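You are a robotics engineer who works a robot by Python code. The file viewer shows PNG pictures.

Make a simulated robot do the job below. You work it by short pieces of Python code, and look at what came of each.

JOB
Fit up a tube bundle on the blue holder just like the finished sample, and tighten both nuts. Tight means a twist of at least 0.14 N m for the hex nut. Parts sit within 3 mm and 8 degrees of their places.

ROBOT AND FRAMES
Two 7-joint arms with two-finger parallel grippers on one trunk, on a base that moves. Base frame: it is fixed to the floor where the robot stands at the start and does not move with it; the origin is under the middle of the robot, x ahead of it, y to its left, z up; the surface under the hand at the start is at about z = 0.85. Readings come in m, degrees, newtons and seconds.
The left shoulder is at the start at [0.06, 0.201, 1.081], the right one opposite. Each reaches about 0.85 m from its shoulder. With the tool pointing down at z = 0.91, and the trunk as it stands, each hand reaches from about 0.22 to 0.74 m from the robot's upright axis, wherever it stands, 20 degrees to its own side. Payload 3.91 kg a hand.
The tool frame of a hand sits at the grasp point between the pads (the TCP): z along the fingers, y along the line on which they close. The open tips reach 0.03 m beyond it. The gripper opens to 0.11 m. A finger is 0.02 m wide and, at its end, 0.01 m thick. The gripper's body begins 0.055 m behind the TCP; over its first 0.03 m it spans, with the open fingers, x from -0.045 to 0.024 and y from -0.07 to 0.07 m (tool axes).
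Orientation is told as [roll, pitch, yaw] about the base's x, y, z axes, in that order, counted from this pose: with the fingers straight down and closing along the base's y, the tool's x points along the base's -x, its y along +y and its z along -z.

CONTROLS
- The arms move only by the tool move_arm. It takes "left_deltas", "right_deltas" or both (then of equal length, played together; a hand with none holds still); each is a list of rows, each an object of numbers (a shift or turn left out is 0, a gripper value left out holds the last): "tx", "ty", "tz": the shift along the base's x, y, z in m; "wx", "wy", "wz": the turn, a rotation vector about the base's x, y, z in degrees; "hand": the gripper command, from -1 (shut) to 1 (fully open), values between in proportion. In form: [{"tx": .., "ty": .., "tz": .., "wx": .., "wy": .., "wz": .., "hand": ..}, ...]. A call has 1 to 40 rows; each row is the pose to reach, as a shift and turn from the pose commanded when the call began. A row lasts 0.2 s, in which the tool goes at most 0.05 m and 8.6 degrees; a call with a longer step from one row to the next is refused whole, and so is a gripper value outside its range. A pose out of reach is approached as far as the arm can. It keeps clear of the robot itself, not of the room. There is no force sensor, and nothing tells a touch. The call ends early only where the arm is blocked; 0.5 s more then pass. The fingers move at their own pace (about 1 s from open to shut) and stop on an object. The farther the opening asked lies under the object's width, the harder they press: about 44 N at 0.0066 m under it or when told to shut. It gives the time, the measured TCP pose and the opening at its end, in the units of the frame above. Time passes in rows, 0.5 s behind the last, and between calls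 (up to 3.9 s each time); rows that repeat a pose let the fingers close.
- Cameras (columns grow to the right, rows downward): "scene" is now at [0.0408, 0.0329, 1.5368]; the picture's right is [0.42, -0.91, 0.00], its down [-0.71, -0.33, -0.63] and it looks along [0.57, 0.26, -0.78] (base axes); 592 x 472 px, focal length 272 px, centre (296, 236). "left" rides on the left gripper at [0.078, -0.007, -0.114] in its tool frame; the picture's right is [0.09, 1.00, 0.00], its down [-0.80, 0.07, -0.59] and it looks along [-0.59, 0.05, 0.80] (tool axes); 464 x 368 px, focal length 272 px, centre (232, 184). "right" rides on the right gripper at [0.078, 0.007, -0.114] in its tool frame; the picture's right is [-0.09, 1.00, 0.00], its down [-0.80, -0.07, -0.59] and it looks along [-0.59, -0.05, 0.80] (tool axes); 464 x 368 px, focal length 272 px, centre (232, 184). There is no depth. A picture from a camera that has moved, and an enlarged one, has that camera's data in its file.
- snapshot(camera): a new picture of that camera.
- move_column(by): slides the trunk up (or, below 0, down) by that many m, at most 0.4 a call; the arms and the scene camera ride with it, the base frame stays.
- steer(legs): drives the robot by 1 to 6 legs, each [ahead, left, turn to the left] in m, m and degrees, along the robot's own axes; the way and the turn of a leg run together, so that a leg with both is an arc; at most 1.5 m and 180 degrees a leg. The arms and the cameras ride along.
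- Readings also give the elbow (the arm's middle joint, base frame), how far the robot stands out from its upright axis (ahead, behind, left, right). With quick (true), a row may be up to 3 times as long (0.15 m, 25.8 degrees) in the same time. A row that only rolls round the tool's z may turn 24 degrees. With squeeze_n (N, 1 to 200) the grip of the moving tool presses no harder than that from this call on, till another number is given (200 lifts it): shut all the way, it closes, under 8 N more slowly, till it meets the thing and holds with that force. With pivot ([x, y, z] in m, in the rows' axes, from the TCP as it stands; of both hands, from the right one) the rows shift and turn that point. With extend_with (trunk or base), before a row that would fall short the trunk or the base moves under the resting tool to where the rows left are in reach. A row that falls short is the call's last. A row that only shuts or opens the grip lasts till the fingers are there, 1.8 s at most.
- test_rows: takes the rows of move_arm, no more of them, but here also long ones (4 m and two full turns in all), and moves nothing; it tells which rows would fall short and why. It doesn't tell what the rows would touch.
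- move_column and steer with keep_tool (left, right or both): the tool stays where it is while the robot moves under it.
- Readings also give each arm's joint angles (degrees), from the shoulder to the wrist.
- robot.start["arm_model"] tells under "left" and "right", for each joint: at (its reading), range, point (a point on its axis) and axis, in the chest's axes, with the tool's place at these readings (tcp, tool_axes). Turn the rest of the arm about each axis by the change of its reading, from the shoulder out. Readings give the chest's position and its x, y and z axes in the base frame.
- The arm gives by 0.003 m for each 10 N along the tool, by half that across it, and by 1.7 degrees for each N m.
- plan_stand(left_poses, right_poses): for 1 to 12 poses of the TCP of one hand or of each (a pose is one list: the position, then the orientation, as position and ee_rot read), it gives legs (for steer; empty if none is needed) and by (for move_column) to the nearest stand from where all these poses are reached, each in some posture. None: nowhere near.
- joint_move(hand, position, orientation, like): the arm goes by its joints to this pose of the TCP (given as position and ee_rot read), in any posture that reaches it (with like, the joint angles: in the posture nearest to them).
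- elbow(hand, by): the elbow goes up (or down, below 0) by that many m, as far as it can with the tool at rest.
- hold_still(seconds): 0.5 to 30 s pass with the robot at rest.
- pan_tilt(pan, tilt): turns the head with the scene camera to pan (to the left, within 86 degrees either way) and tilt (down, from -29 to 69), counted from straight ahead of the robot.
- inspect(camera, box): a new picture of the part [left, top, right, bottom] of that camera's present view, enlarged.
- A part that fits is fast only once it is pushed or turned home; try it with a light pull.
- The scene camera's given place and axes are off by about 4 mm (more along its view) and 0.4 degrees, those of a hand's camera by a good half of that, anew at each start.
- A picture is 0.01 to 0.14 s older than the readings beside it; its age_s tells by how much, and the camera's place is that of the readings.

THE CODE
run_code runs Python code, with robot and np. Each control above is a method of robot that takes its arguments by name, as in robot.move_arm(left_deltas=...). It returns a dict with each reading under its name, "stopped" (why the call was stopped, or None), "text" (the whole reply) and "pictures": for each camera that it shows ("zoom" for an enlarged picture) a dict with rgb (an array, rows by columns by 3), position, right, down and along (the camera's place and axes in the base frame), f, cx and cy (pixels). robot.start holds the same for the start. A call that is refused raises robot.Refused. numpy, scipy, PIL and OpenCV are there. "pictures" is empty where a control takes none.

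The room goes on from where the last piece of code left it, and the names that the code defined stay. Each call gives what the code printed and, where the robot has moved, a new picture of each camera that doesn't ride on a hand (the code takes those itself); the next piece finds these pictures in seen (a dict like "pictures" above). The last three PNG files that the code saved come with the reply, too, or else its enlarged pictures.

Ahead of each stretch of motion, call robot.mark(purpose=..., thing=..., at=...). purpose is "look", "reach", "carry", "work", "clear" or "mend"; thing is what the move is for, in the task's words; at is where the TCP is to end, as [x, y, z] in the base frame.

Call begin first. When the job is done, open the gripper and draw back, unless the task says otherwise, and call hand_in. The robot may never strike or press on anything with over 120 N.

Request:
begin()

```text
The code runs in /workdir/runs/start0.
t: 0.0
left_position: [0.2641, 0.3594, 1.2183]
left_ee_rot: [0.0, 0.0, 0.0]
left_grip_width: 0.11
left_joint angles: [47.9, -20.6, 24.8, 97.7, -9.8, 92.8, -25.1]
left_elbow: [-0.0213, 0.228, 1.4082]
right_position: [0.3091, 0.0082, 1.199]
right_ee_rot: [0.0, 0.1, 0.0]
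right_grip_width: 0.1099
right_joint angles: [-60.5, 16.8, -12.0, 90.5, -9.6, 88.3, 50.2]
right_elbow: [0.1071, -0.2311, 1.4167]
trunk travel left (down, up): [-0.525, 0.065]
robot x, y, heading: [-0.0016, -0.0012, 0.1]
stands out: [0.362, 0.287, 0.43, 0.302]
chest position: [0.001, 0.0014, 1.0798]
chest axes: [[1.0, 0.0, -0.0007], [0.0, 1.0, -0.0006], [0.0007, 0.0006, 1.0]]
head pan, tilt: [24.7, 51.3]
at 0 s; pictures: scene
```

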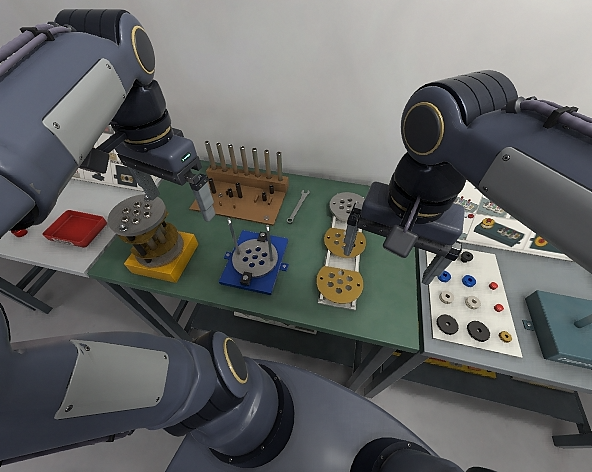

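```python
print(robot.start.keys())
print(robot.start['arm_model'])
p=robot.start['pictures']['scene']
print({k:v for k,v in p.items() if k!='rgb'})
r=robot.inspect(camera='scene',box=[100,180,210,290])
print({k:v for k,v in r['pictures']['zoom'].items() if k!='rgb'}, r['pictures']['zoom']['rgb'].shape)
r=robot.inspect(camera='scene',box=[185,130,315,235])
r=robot.inspect(camera='scene',box=[205,205,305,305])
```

```text
dict_keys(['stopped', 'text', 't', 'left_position', 'left_ee_rot', 'left_grip_width', 'left_joint angles', 'left_elbow', 'right_position', 'right_ee_rot', 'right_grip_width', 'right_joint angles', 'right_elbow', 'trunk travel left (down, up)', 'robot x, y, heading', 'stands out', 'chest position', 'chest axes', 'head pan, tilt', 'pictures', 'arm_model'])
{'left': {'at': [47.9, -20.64, 24.81, 97.7, -9.78, 92.84, -25.09], 'range': [[-129.0, 129.0], [-84.0, 118.0], [-147.0, 147.0], [2.0, 152.0], [-164.0, 164.0], [-115.0, 115.0], [-172.0, 172.0]], 'point': [[0.0593, 0.1457, -0.1508], [0.0592, 0.2008, 0.0004], [0.0352, 0.2084, 0.0986], [-0.0209, 0.226, 0.3278], [0.0694, 0.2683, 0.3328], [0.2613, 0.3581, 0.3435], [0.2613, 0.3582, 0.2735]], 'axis': [[-0.0007, 0.3424, 0.9396], [-0.7418, 0.63, -0.2301], [0.237, -0.0747, -0.9686], [-0.4101, 0.8962, -0.1695], [-0.9045, -0.4234, -0.0504], [-0.424, 0.9057, 0.0002], [-0.0007, -0.0006, 1.0]], 'slides': [False, False, False, False, False, False, False], 'tcp': [0.2614, 0.3583, 0.1385], 'tool_axes': [[-1.0, 0.0001, -0.0007], [0.0001, 1.0, 0.0006], [0.0007, 0.0006, -1.0]]}, 'right': {'at': [-60.49, 16.83, -11.96, 90.48, -9.59, 88.3, 50.16], 'range': [[-129.0, 129.0], [-84.0, 118.0], [-147.0, 147.0], [2.0, 152.0], [-164.0, 164.0], [-115.0, 115.0], [-172.0, 172.0]], 'point': [[0.0593, -0.1468, -0.151], [0.0592, -0.202, 0.0002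], [0.0736, -0.2114, 0.1001], [0.1071, -0.2331, 0.3333], [0.1711, -0.1565, 0.3304], [0.307, 0.0063, 0.3243], [0.3069, 0.0064, 0.2543]], 'axis': [[0.0007, 0.3434, -0.9392], [-0.8704, 0.4626, 0.1685], [0.1419, -0.0921, 0.9856], [-0.7538, 0.6353, 0.1679], [0.6404, 0.7675, -0.029], [-0.7678, 0.6407, 0.0014], [-0.0006, 0.0015, -1.0]], 'slides': [False, False, False, False, False, False, False], 'tcp': [0.3068, 0.0066, 0.1192], 'tool_axes': [[-1.0, 0.0001, 0.0006], [0.0001, 1.0, 0.0015], [-0.0006, 0.0015, -1.0]]}}
{'position': array([0.0408, 0.0329, 1.5368]), 'right': array([ 4.178e-01, -9.086e-01,  2.000e-04]), 'down': array([-0.7091, -0.3262, -0.6251]), 'along': array([ 0.568 ,  0.261 , -0.7805]), 'f': 272.3, 'cx': 296.0, 'cy': 236.0, 'age_s': 0.041}
{'position': array([0.0408, 0.0329, 1.5368]), 'right': array([ 4.178e-01, -9.086e-01,  2.000e-04]), 'down': array([-0.7091, -0.3262, -0.6251]), 'along': array([ 0.568 ,  0.261 , -0.7805]), 'f': 1168.3, 'cx': 901.0, 'cy': 240.3, 'age_s': 0.041} (472, 592, 3)
at 0 s; pictures: 002_zoom.png, 003_zoom.png, 004_zoom.png
```

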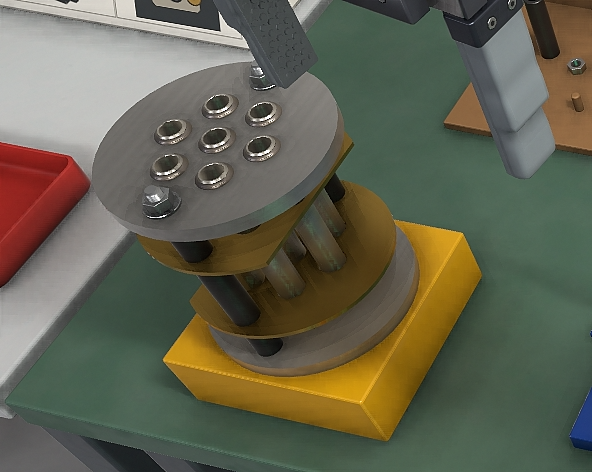

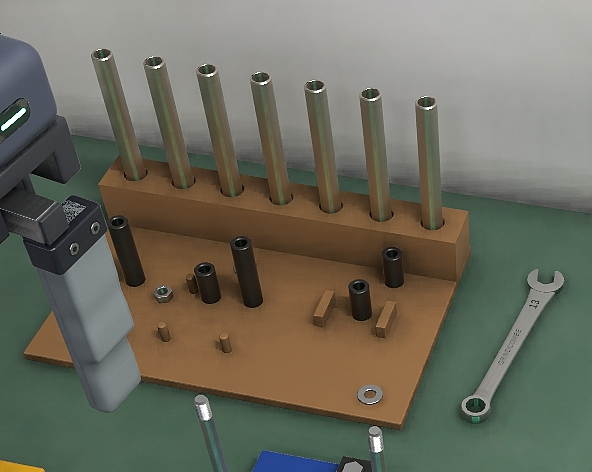

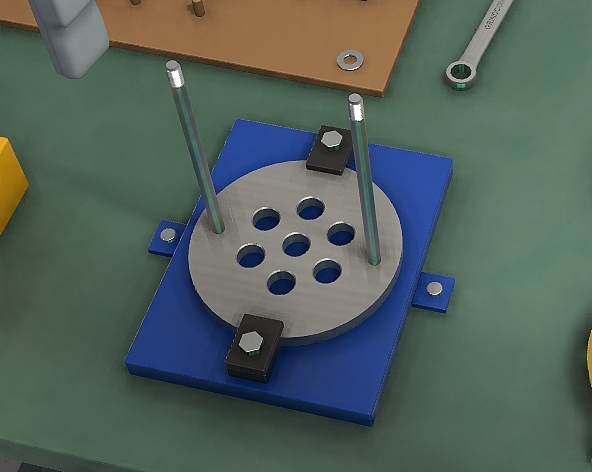

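```python
r=robot.inspect(camera='scene',box=[285,180,415,315])
r=robot.inspect(camera='scene',box=[195,170,285,230])
r=robot.inspect(camera='scene',box=[105,200,195,280])
```

```text
at 0 s; pictures: 005_zoom.png, 006_zoom.png, 007_zoom.png
```

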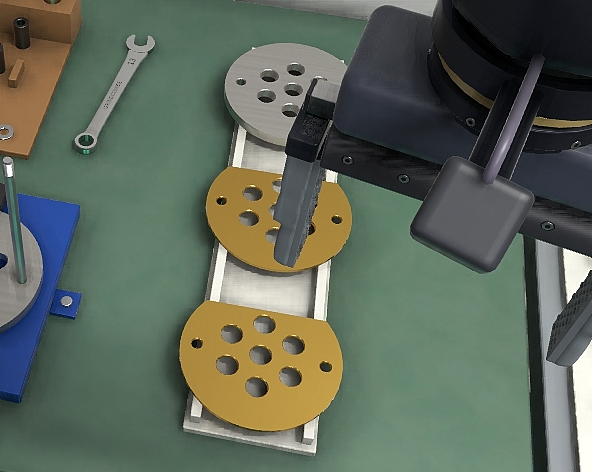

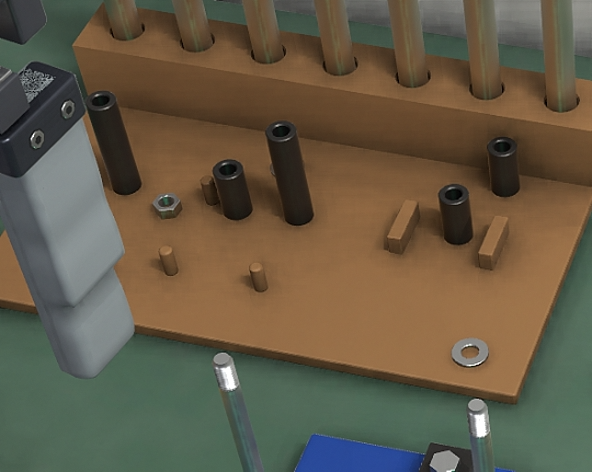

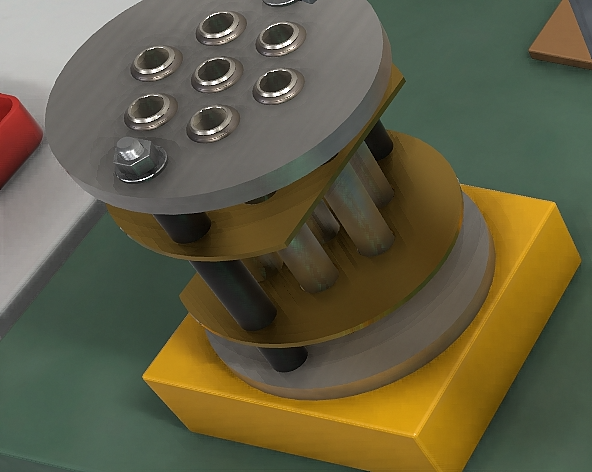

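```python
from PIL import Image
import cv2
def save(p,name,scale=1):
    im=Image.fromarray(np.asarray(p['rgb']).astype(np.uint8))
    if scale!=1: im=im.resize((int(im.width*scale),int(im.height*scale)),Image.LANCZOS)
    im.save(name)
def meta(p): return {k:v for k,v in p.items() if k!='rgb'}
L0=robot.snapshot(camera='left')['pictures']['left']
R0=robot.snapshot(camera='right')['pictures']['right']
S0=robot.snapshot(camera='scene')['pictures']['scene']
print(meta(L0),meta(R0))
save(L0,'L0.png',2);save(R0,'R0.png',2);save(S0,'S0.png',2)
```

```text
{'position': array([0.1869, 0.352 , 1.3333]), 'right': array([-8.810e-02,  9.961e-01, -3.000e-04]), 'down': array([0.8009, 0.071 , 0.5947]), 'along': array([ 0.5923,  0.0522, -0.804 ]), 'f': 271.5, 'cx': 232.0, 'cy': 184.0, 'age_s': 0.044} {'position': array([0.2316, 0.0145, 1.3137]), 'right': array([8.89e-02, 9.96e-01, 8.00e-04]), 'down': array([ 0.8027, -0.0722,  0.592 ]), 'along': array([ 0.5897, -0.0521, -0.8059]), 'f': 271.5, 'cx': 232.0, 'cy': 184.0, 'age_s': 0.038}
at 0 s; pictures: L0.png, R0.png, S0.png
```

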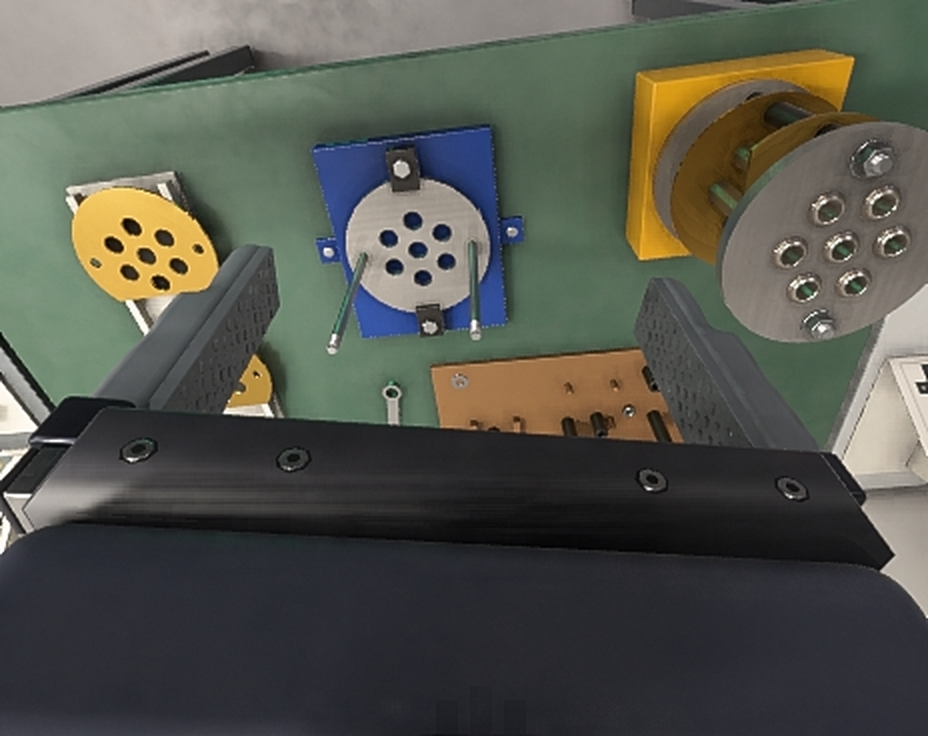

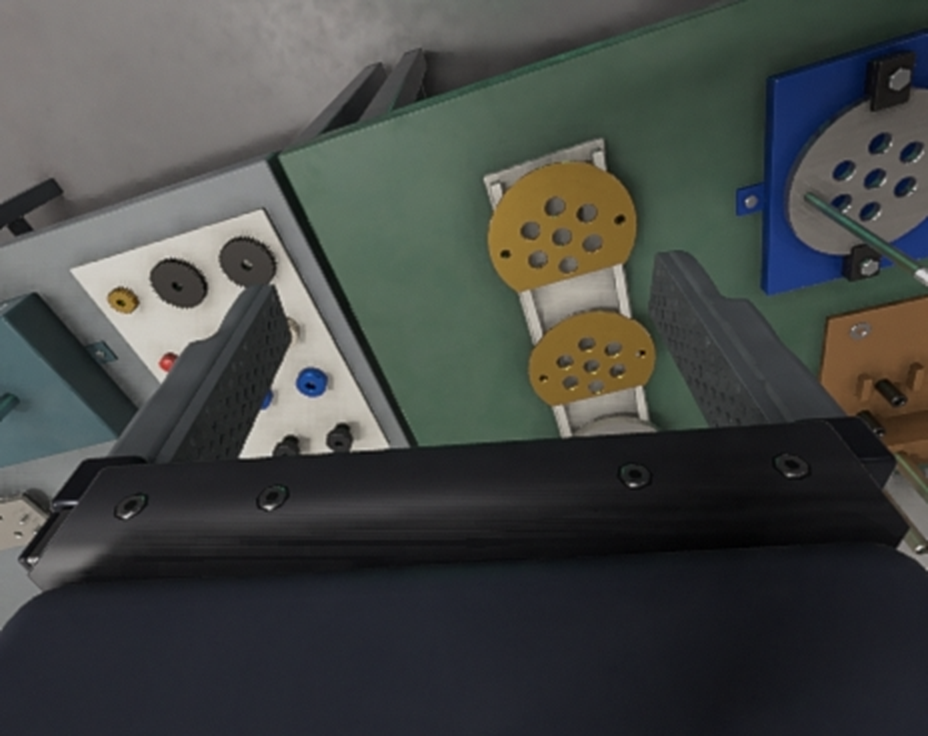

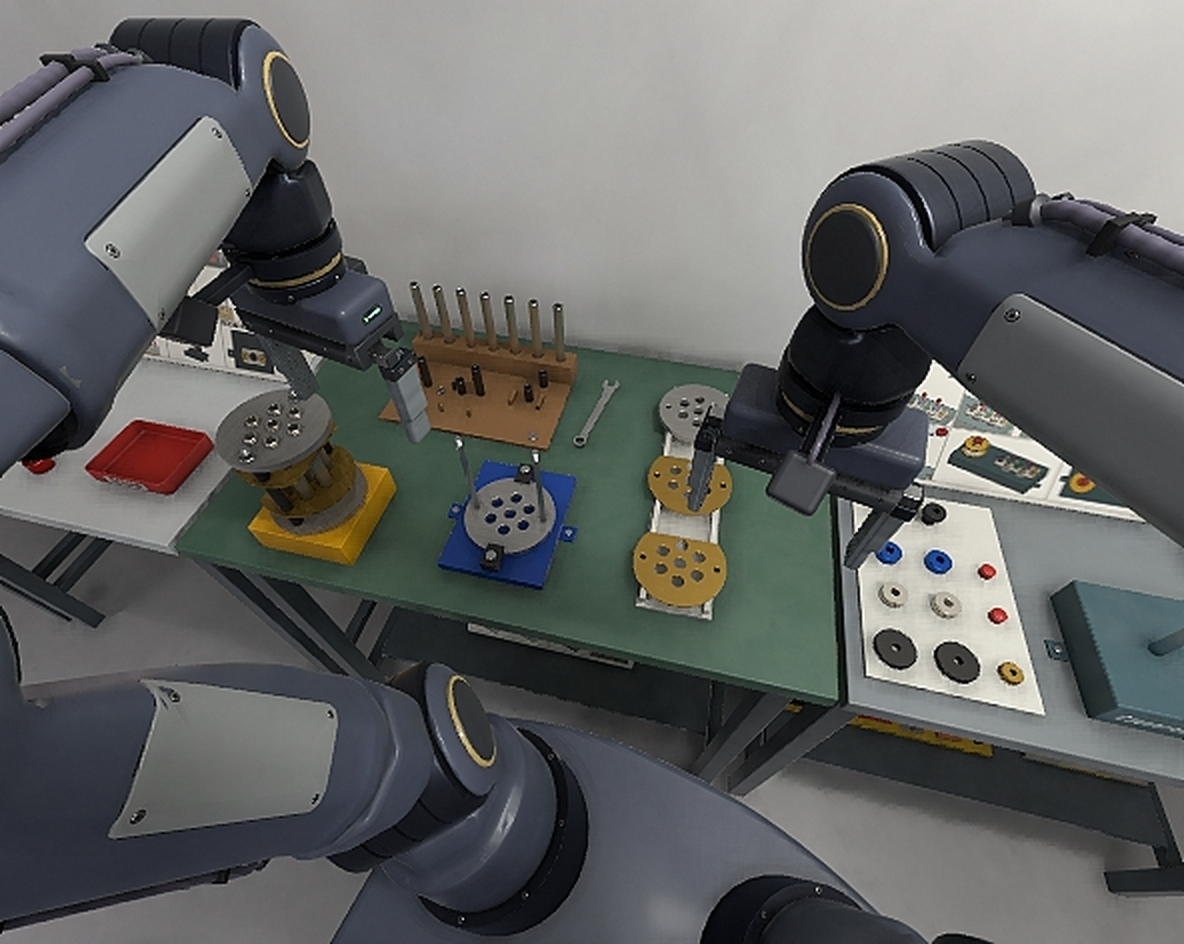

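```python
ZLs=robot.inspect(camera='left',box=[305,15,464,180])['pictures']['zoom']
ZLh=robot.inspect(camera='left',box=[150,55,270,185])['pictures']['zoom']
ZLt=robot.inspect(camera='left',box=[210,165,345,235])['pictures']['zoom']
```

```text
at 0 s; pictures: 011_zoom.png, 012_zoom.png, 013_zoom.png
```

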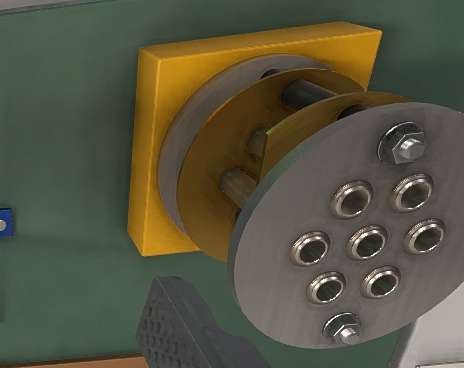

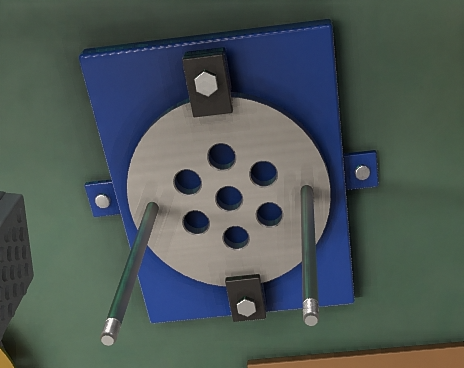

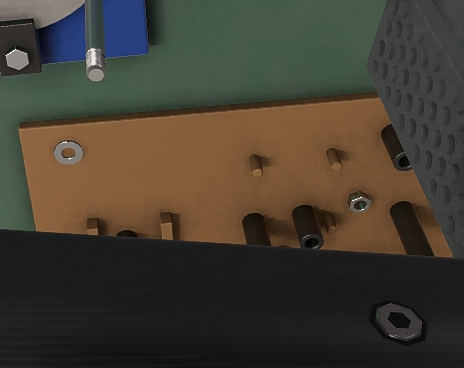

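```python
from scipy.spatial.transform import Rotation as Rot
from scipy.optimize import least_squares
from PIL import ImageDraw
def ray(p,u,v):
    d=np.array(p['along'])+np.array(p['right'])*(u-p['cx'])/p['f']+np.array(p['down'])*(v-p['cy'])/p['f']
    return np.array(p['position']),d/np.linalg.norm(d)
def onz(p,u,v,z):
    o,d=ray(p,u,v); return o+d*(z-o[2])/d[2]
def proj(p,X):
    X=np.asarray(X,float); d=X-np.array(p['position'])
    M=np.array([p['right'],p['down'],p['along']]).T
    c=np.linalg.solve(M,d.T).T
    return np.stack([p['cx']+p['f']*c[...,0]/c[...,2],p['cy']+p['f']*c[...,1]/c[...,2]],-1)
def tri(*obs):
    A=np.zeros((3,3));b=np.zeros(3);rs=[]
    for p,u,v in obs:
        o,d=ray(p,u,v);P=np.eye(3)-np.outer(d,d);A+=P;b+=P@o;rs.append((o,P))
    X=np.linalg.solve(A,b)
    return X,[round(float(np.linalg.norm(P@(X-o)))*1000,2) for o,P in rs]
def zoom(cam,box): return robot.inspect(camera=cam,box=[float(b) for b in box])['pictures']['zoom']
np.set_printoptions(precision=4,suppress=True)
ZSh=zoom('scene',[210,208,305,284])
ZLh=zoom('left',[150,85,265,180])
ZRh=zoom('right',[360,15,464,150])
save(ZSh,'a.png',2);save(ZLh,'b.png',2);save(ZRh,'c.png',2)
```

```text
at 0 s; pictures: a.png, b.png, c.png
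```

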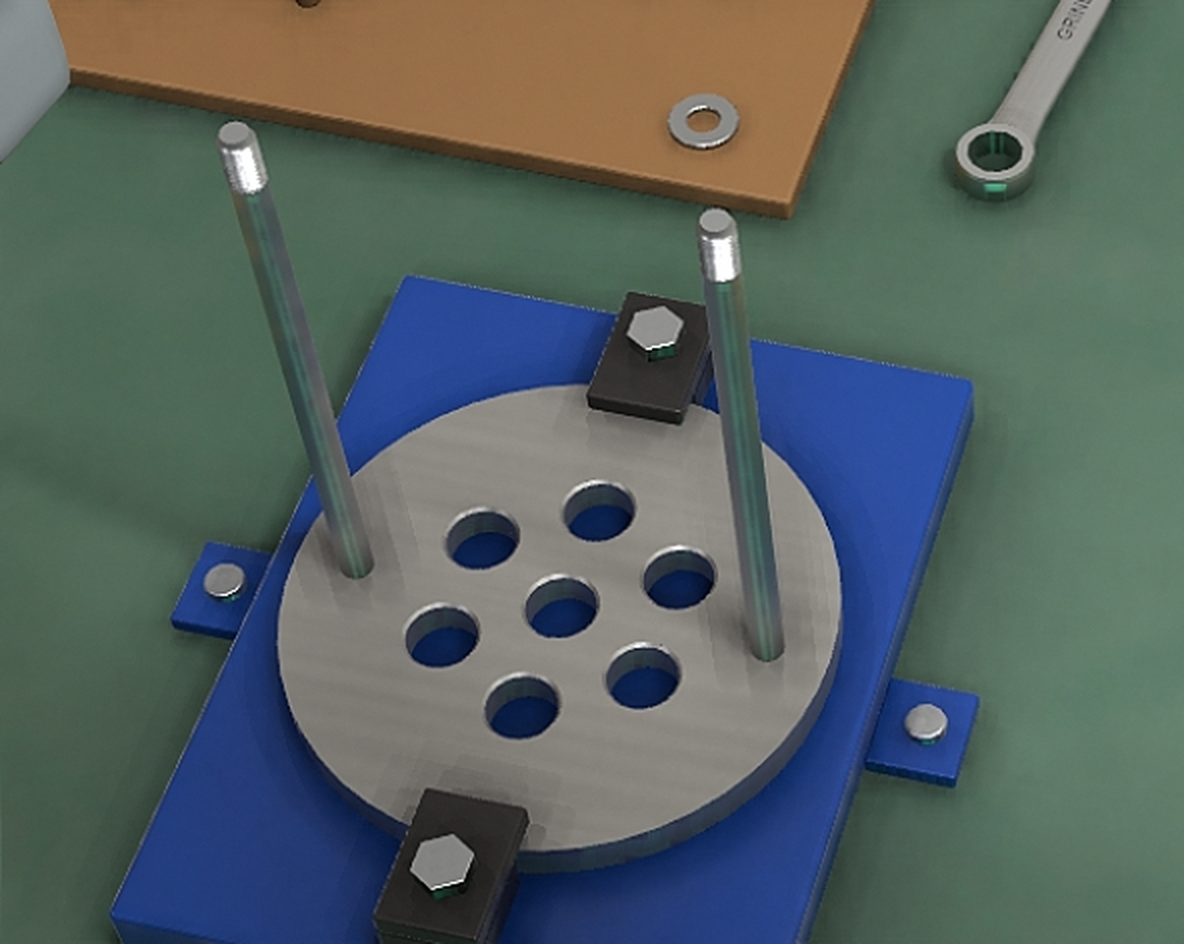

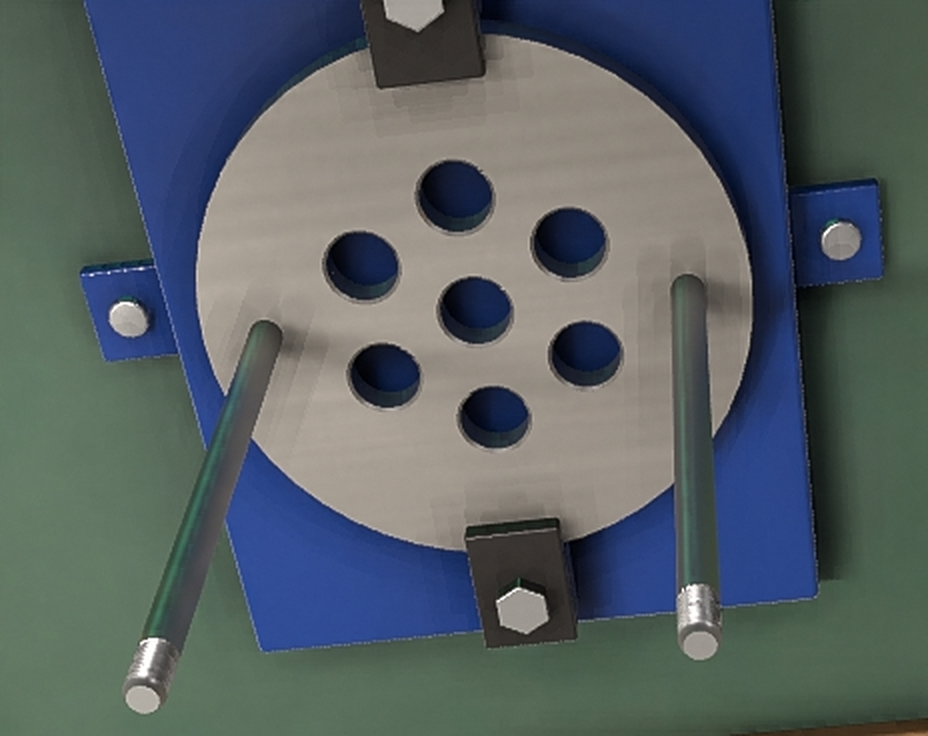

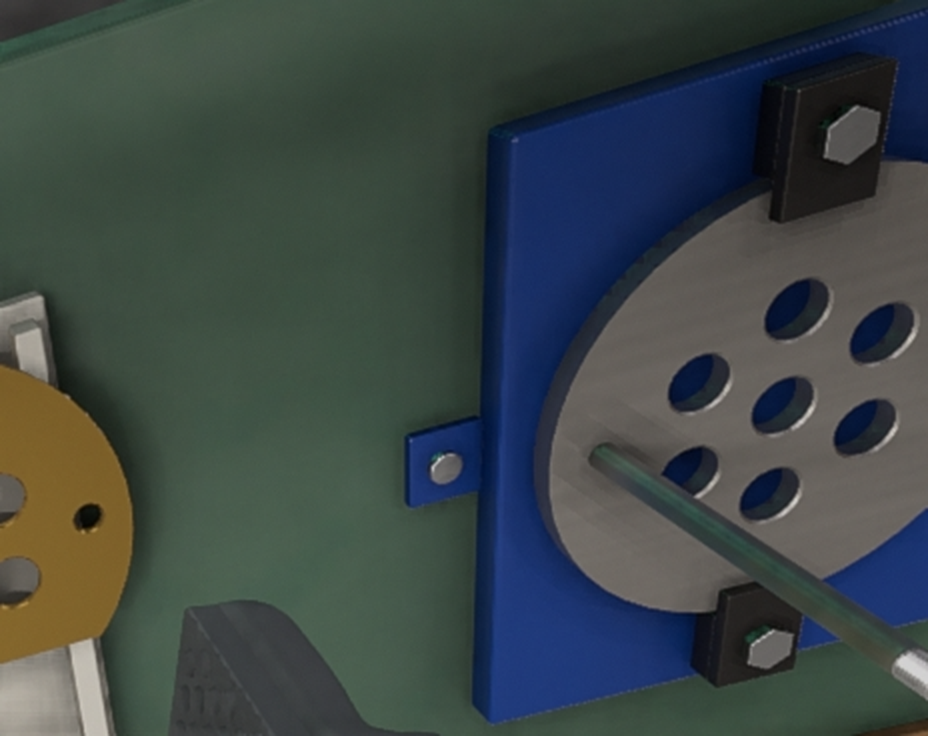

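```python
def h(p,u,v,s=2): return (p,u/s,v/s)
pts={
'c':[h(ZSh,561.5,605),h(ZLh,475.5,311),h(ZRh,783,404.5)],
'near':[h(ZSh,522,705),h(ZLh,455,196.5),h(ZRh,798.5,309)],
'far':[h(ZSh,598.5,510),h(ZLh,494,418.5),h(ZRh,770.5,493)],
'nearR':[h(ZSh,643,675),h(ZLh,362,266.5),h(ZRh,699.5,382)],
'nearL':[h(ZSh,442,635),h(ZLh,569.5,243.5),h(ZRh,884,332.5)],
'farL':[h(ZSh,482,538),h(ZLh,585.5,354.5),h(ZRh,866,426.5)],
'farR':[h(ZSh,679.5,576),h(ZLh,384.5,376)],
'rodL':[h(ZSh,235.5,133),h(ZLh,701,645)],
'rodR':[h(ZSh,715,220),h(ZLh,143.5,698.5)],
'scrR':[h(ZSh,926,720),h(ZLh,127.5,319.5),h(ZRh,446,467.5)],
'scrL':[h(ZSh,223.5,579),h(ZLh,841,241)],
'hexfar':[h(ZSh,655,327),h(ZLh,522,609),h(ZRh,770,648)],
'hexnear':[h(ZSh,442,863),h(ZRh,852,135)],
}
P={}
for k,o in pts.items():
    X,e=tri(*o);P[k]=X;print(k,X,e, tri(*o[1:])[0] if len(o)==3 else '')
print(np.linalg.norm(P['rodL']-P['rodR']))
```

```text
c [0.3957 0.3283 0.8787] [3.24, 1.17, 2.25] [0.3949 0.3286 0.8765]
near [0.3683 0.3227 0.8791] [2.71, 1.01, 1.91] [0.3675 0.323  0.8771]
far [0.4228 0.3338 0.8791] [3.49, 1.17, 2.48] [0.4219 0.3341 0.8769]
nearR [0.387  0.3019 0.8785] [3.01, 1.06, 2.16] [0.3861 0.3023 0.8766]
nearL [0.3769 0.349  0.8794] [2.8, 0.98, 2.0] [0.3762 0.3494 0.8773]
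farL [0.4042 0.3546 0.8793] [3.28, 1.19, 2.24] [0.4034 0.3549 0.877 ]
farR [0.4152 0.3076 0.8793] [2.36, 2.36] 
rodL [0.3857 0.3773 1.0313] [2.48, 2.48] 
rodR [0.4083 0.2804 1.0275] [2.58, 2.58] 
scrR [0.4135 0.2433 0.8601] [3.1, 1.04, 2.27] [0.4125 0.2438 0.8587]
scrL [0.3764 0.4119 0.8675] [1.59, 1.59] 
hexfar [0.47   0.3436 0.8896] [4.19, 1.68, 2.58] [0.4688 0.3438 0.8874]
hexnear [0.3208 0.3114 0.8927] [1.37, 1.37] 
0.09966440764967678
at 0 s; pictures: none, as the robot has not moved
```

```python
ZSp=zoom('scene',[290,240,385,316])
ZRp=zoom('right',[225,62,335,150])
ZLp=zoom('left',[20,78,125,160])
save(ZSp,'a.png',2);save(ZRp,'b.png',2);save(ZLp,'c.png',2)
```

```text
at 0 s; pictures: a.png, b.png, c.png
```

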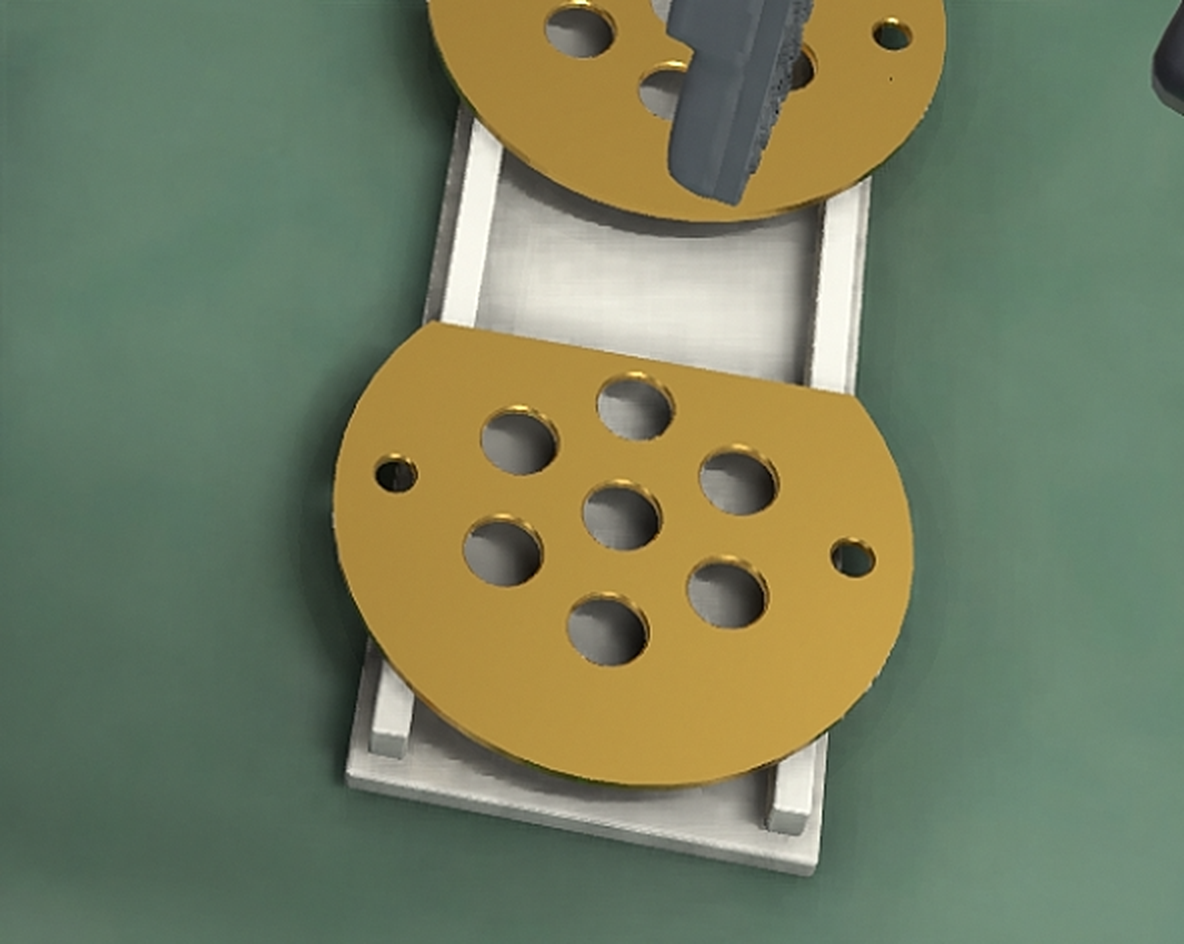

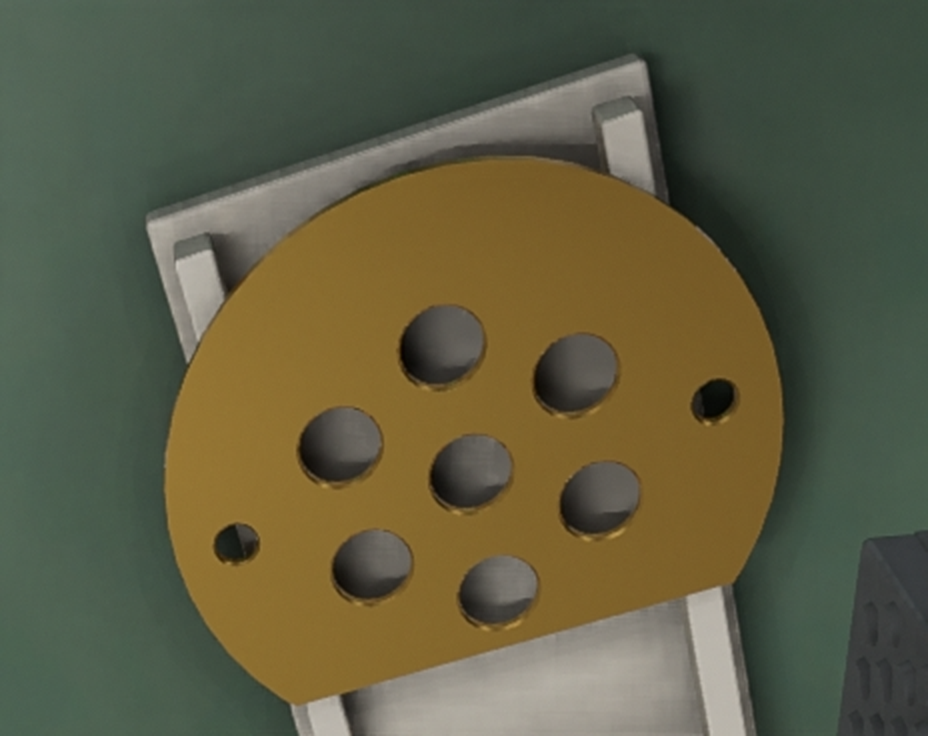

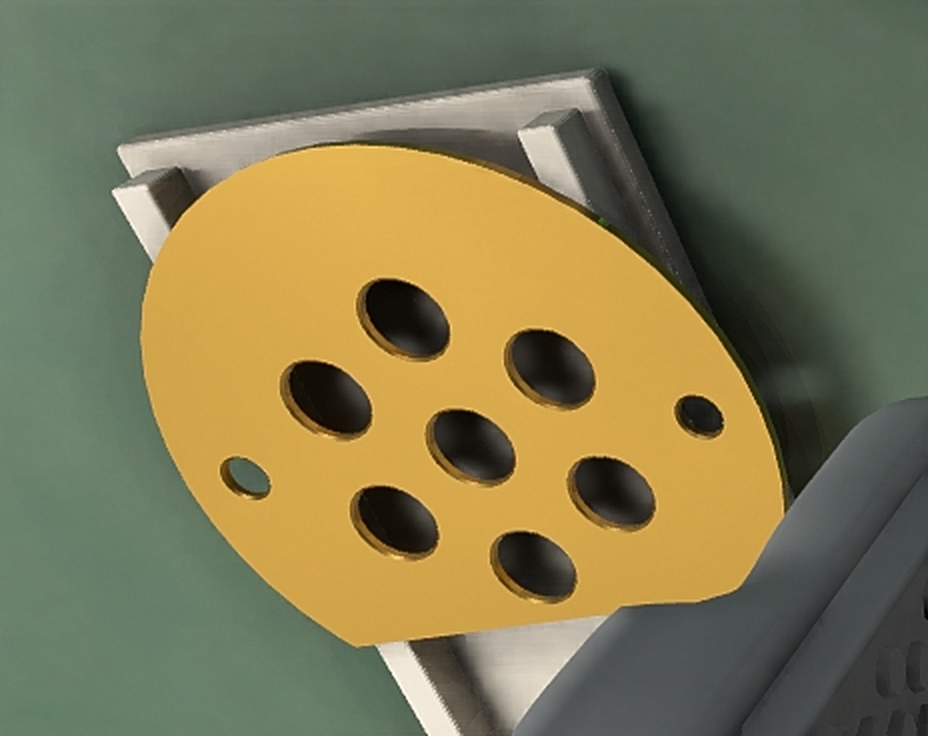

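```python
ZSq=zoom('scene',[295,185,390,261])
ZRq=zoom('right',[245,140,345,220])
save(ZSq,'a.png',2);save(ZRq,'b.png',2)
```

```text
at 0 s; pictures: a.png, b.png
```

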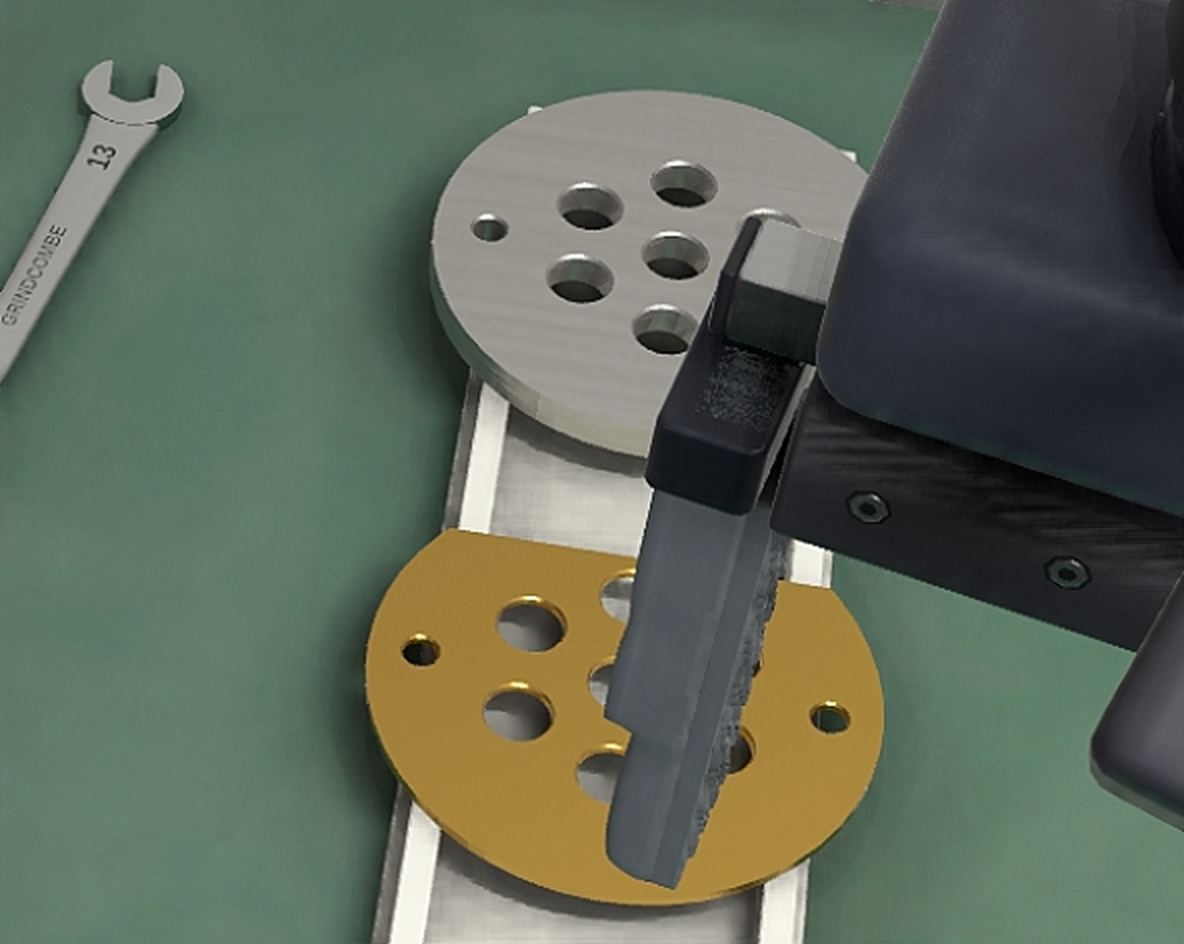

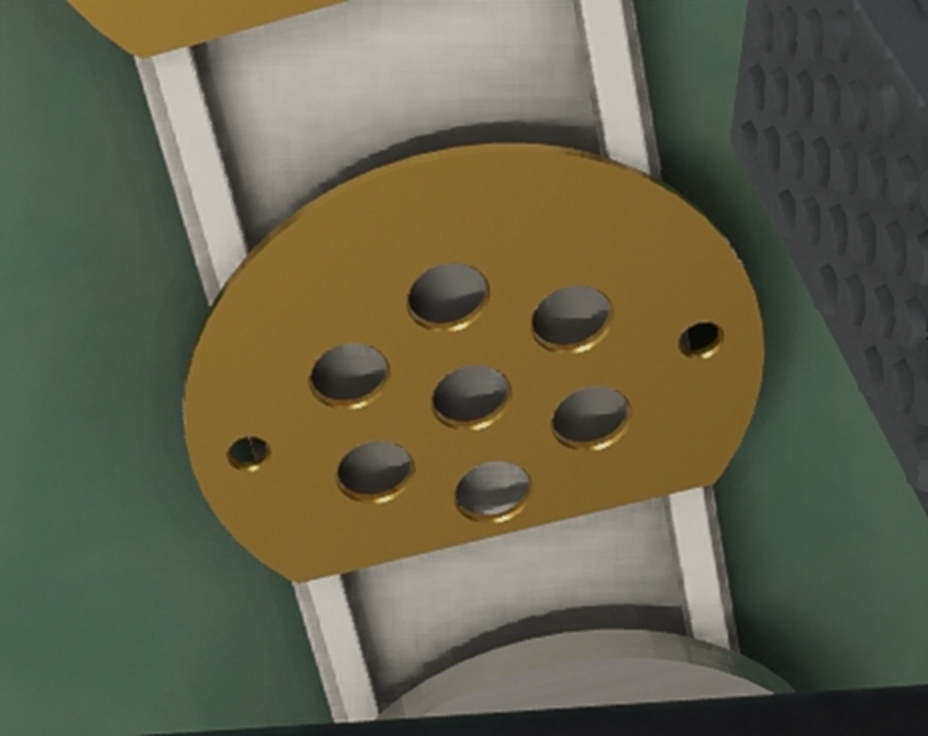

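```python
pts.update({
'b1c':[h(ZSp,622.5,514.5),h(ZRp,471,474.5),h(ZLp,470.5,448)],
'b1L':[h(ZSp,396,471.5),h(ZRp,715,402),h(ZLp,699,416.5)],
'b1R':[h(ZSp,853,556.5),h(ZRp,236.5,544.5),h(ZLp,245,478.5)],
'b1n':[h(ZSp,608.5,628),h(ZRp,442,348),h(ZLp,403,320)],
'b1f':[h(ZSp,636,406),h(ZRp,498.5,593),h(ZLp,533.5,567)],
'b1cR':[h(ZSp,856,397),h(ZRp,297,705),h(ZLp,357,647)],
'b1cL':[h(ZSp,433,321),h(ZRp,733,584)],
'rackL':[h(ZSp,347,769),h(ZRp,642,60),h(ZLp,595,75)],
'rackR':[h(ZSp,817,862),h(ZRp,146,221),h(ZLp,117,151)],
'railL':[h(ZSp,389,733),h(ZRp,617,115),h(ZLp,537,128)],
'b2L':[h(ZSq,420.5,649.5),h(ZRq,700.5,339.5)],
'b2R':[h(ZSq,830,716.5),h(ZRq,248.5,453.5)],
'b2cL':[h(ZSq,450,529),h(ZRq,715,485)],
'b2cR':[h(ZSq,833,589),h(ZRq,298,583)],
})
def camname(p):
    o=np.array(p['position'])
    return {0:'scene',1:'left',2:'right'}[int(np.argmin([np.linalg.norm(o-np.array(q['position'])) for q in (S0,L0,R0)]))]
def corr(p,c):
    # c: 6 numbers, shift and rotation vector in the camera's own axes
    M=np.array([p['right'],p['down'],p['along']]).T
    U,_,Vt=np.linalg.svd(M);M=U@Vt
    M2=M@Rot.from_rotvec(c[3:6]).as_matrix()
    q=dict(p);q['position']=np.array(p['position'])+M@c[:3];q['right'],q['down'],q['along']=M2.T
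    return q
names=list(pts)
ci={'scene':0,'left':1,'right':2}
sig=np.array([[.0025,.0025,.004,.004,.004,.004],[.0014,.0014,.002,.0024,.0024,.0024],[.0014,.0014,.002,.0024,.0024,.0024]])
def res(x):
    C=x[:18].reshape(3,6);X=x[18:].reshape(-1,3);r=[(C/sig).ravel()]
    for k,Xk in zip(names,X):
        for p,u,v in pts[k]:
            r.append((proj(corr(p,C[ci[camname(p)]]),Xk)-[u,v])/0.6)
    return np.concatenate(r)
x0=np.concatenate([np.zeros(18)]+[tri(*pts[k])[0] for k in names])
s=least_squares(res,x0,loss='soft_l1',x_scale=1e-3)
C0=s.x[:18].reshape(3,6);print(C0*1000, np.sqrt(np.mean(s.fun[18:]**2)))
P={k:X for k,X in zip(names,s.x[18:].reshape(-1,3))}
for k in names: print(k,P[k])
print(np.linalg.norm(P['rodL']-P['rodR']),np.linalg.norm(P['b1L']-P['b1R']),np.linalg.norm(P['b2L']-P['b2R']),np.linalg.norm(P['b1n']-P['b1f']))
```

```text
[[-1.7631  0.6568 11.8574 -5.6893 -1.4494 -2.44  ]
 [ 0.2113  0.0718 -0.8061  0.26    0.2434  0.9159]
 [-0.7144  0.3423  0.1178 -1.2192 -0.1547  0.195 ]] 0.6659178224248921
c [0.396  0.3289 0.8751]
near [0.3685 0.3233 0.8755]
far [0.4231 0.3345 0.8755]
nearR [0.3872 0.3024 0.8751]
nearL [0.3772 0.3497 0.8756]
farL [0.4045 0.3553 0.8755]
farR [0.4144 0.3079 0.8755]
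rodL [0.3869 0.3782 1.0248]
rodR [0.4066 0.2803 1.0252]
scrR [0.4134 0.2438 0.8574]
scrL [0.3781 0.4139 0.8579]
hexfar [0.4701 0.3442 0.8862]
hexnear [0.3219 0.3142 0.8854]
b1c [0.4246 0.0809 0.8723]
b1L [0.4135 0.1296 0.8724]
b1R [0.4357 0.0323 0.8726]
b1n [0.3974 0.0747 0.8725]
b1f [0.4518 0.0872 0.8722]
b1cR [0.4753 0.0436 0.8717]
b1cL [0.4545 0.1367 0.8714]
rackL [0.3512 0.1149 0.8544]
rackR [0.3731 0.0182 0.8565]
railL [0.3574 0.1083 0.8677]
b2L [0.5557 0.1625 0.8703]
b2R [0.5778 0.0649 0.8707]
b2cL [0.595  0.1693 0.8717]
b2cR [0.6104 0.0752 0.8782]
0.09987050768164905 0.09976739203625776 0.10007018115957464 0.055874589653722745
at 0 s; pictures: none, as the robot has not moved
```

```python
def cc(p): return corr(p,C0[ci[camname(p)]])
def circ(Ps):
    Ps=np.array(Ps)[:,:2];A=np.c_[2*Ps,np.ones(len(Ps))];s=np.linalg.lstsq(A,(Ps**2).sum(1),rcond=None)[0]
    return s[:2],np.sqrt(s[2]+s[0]**2+s[1]**2)
def bp(p,uv,z,s=2): return [onz(cc(p),u/s,v/s,z) for u,v in uv]
print('baffle',circ(bp(ZRp,[(165,480),(784,410),(490,158),(297,705),(733,584),(700,230),(230,293)],0.8723)))
print('baffle flat',np.cross((P['b1cL']-P['b1cR'])[:2]/np.linalg.norm((P['b1cL']-P['b1cR'])[:2]),(P['b1c']-P['b1cR'])[:2]))
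print('hole',circ(bp(ZRp,[(429,478),(513,471),(474,433),(468,516)],0.8723)))
print('rodhole',circ(bp(ZRp,[(213,546),(260,542),(238,522),(235,567)],0.8723)))
print('bottom sheet',circ(bp(ZLh,[(196,290),(753,300),(500,34),(440,549),(300,495),(660,490),(280,100)],0.8755)))
print('bottom hole',circ(bp(ZLh,[(436,309),(515,313),(474,275),(477,347)],0.8755)))
for z in (0.876,0.878,0.880):
    print('top sheet',z,circ(bp(ZSq,[(432,235),(640,90),(527,112),(845,155),(470,345),(560,402),(640,427)],z)), bp(ZSq,[(489,226),(674.5,255)],z))
print('top hole',circ(bp(ZSq,[(557,205),(624,207),(590,181),(590,230)],0.878)))
print('top rodhole',circ(bp(ZSq,[(470,226),(509,227),(489,212),(489,241)],0.878)))
ZSt=zoom('scene',[190,135,290,215]); ZSs=zoom('scene',[103,187,203,287])
save(ZSt,'a.png',2);save(ZSs,'b.png',2)
```

```text
baffle (array([0.4244, 0.0811]), np.float64(0.06289370676414781))
baffle flat 0.041285879542021564
hole (array([0.4248, 0.081 ]), np.float64(0.008785455866556503))
rodhole (array([0.4359, 0.0324]), np.float64(0.004992553444220859))
bottom sheet (array([0.3965, 0.3285]), np.float64(0.06485507110394842))
bottom hole (array([0.3958, 0.329 ]), np.float64(0.009117199069122459))
top sheet 0.876 (array([0.707, 0.148]), np.float64(0.0648484211583439)) [array([0.6964, 0.1961, 0.876 ]), array([0.707, 0.147, 0.876])]
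top sheet 0.878 (array([0.705 , 0.1476]), np.float64(0.0646492350655341)) [array([0.6944, 0.1956, 0.878 ]), array([0.705 , 0.1466, 0.878 ])]
top sheet 0.88 (array([0.7029, 0.1473]), np.float64(0.06445004897272268)) [array([0.6924, 0.1951, 0.88  ]), array([0.7029, 0.1463, 0.88  ])]
top hole (array([0.7135, 0.1733]), np.float64(0.00929600944004147))
top rodhole (array([0.6943, 0.1954]), np.float64(0.005410728735773481))
at 0 s; pictures: a.png, b.png
```

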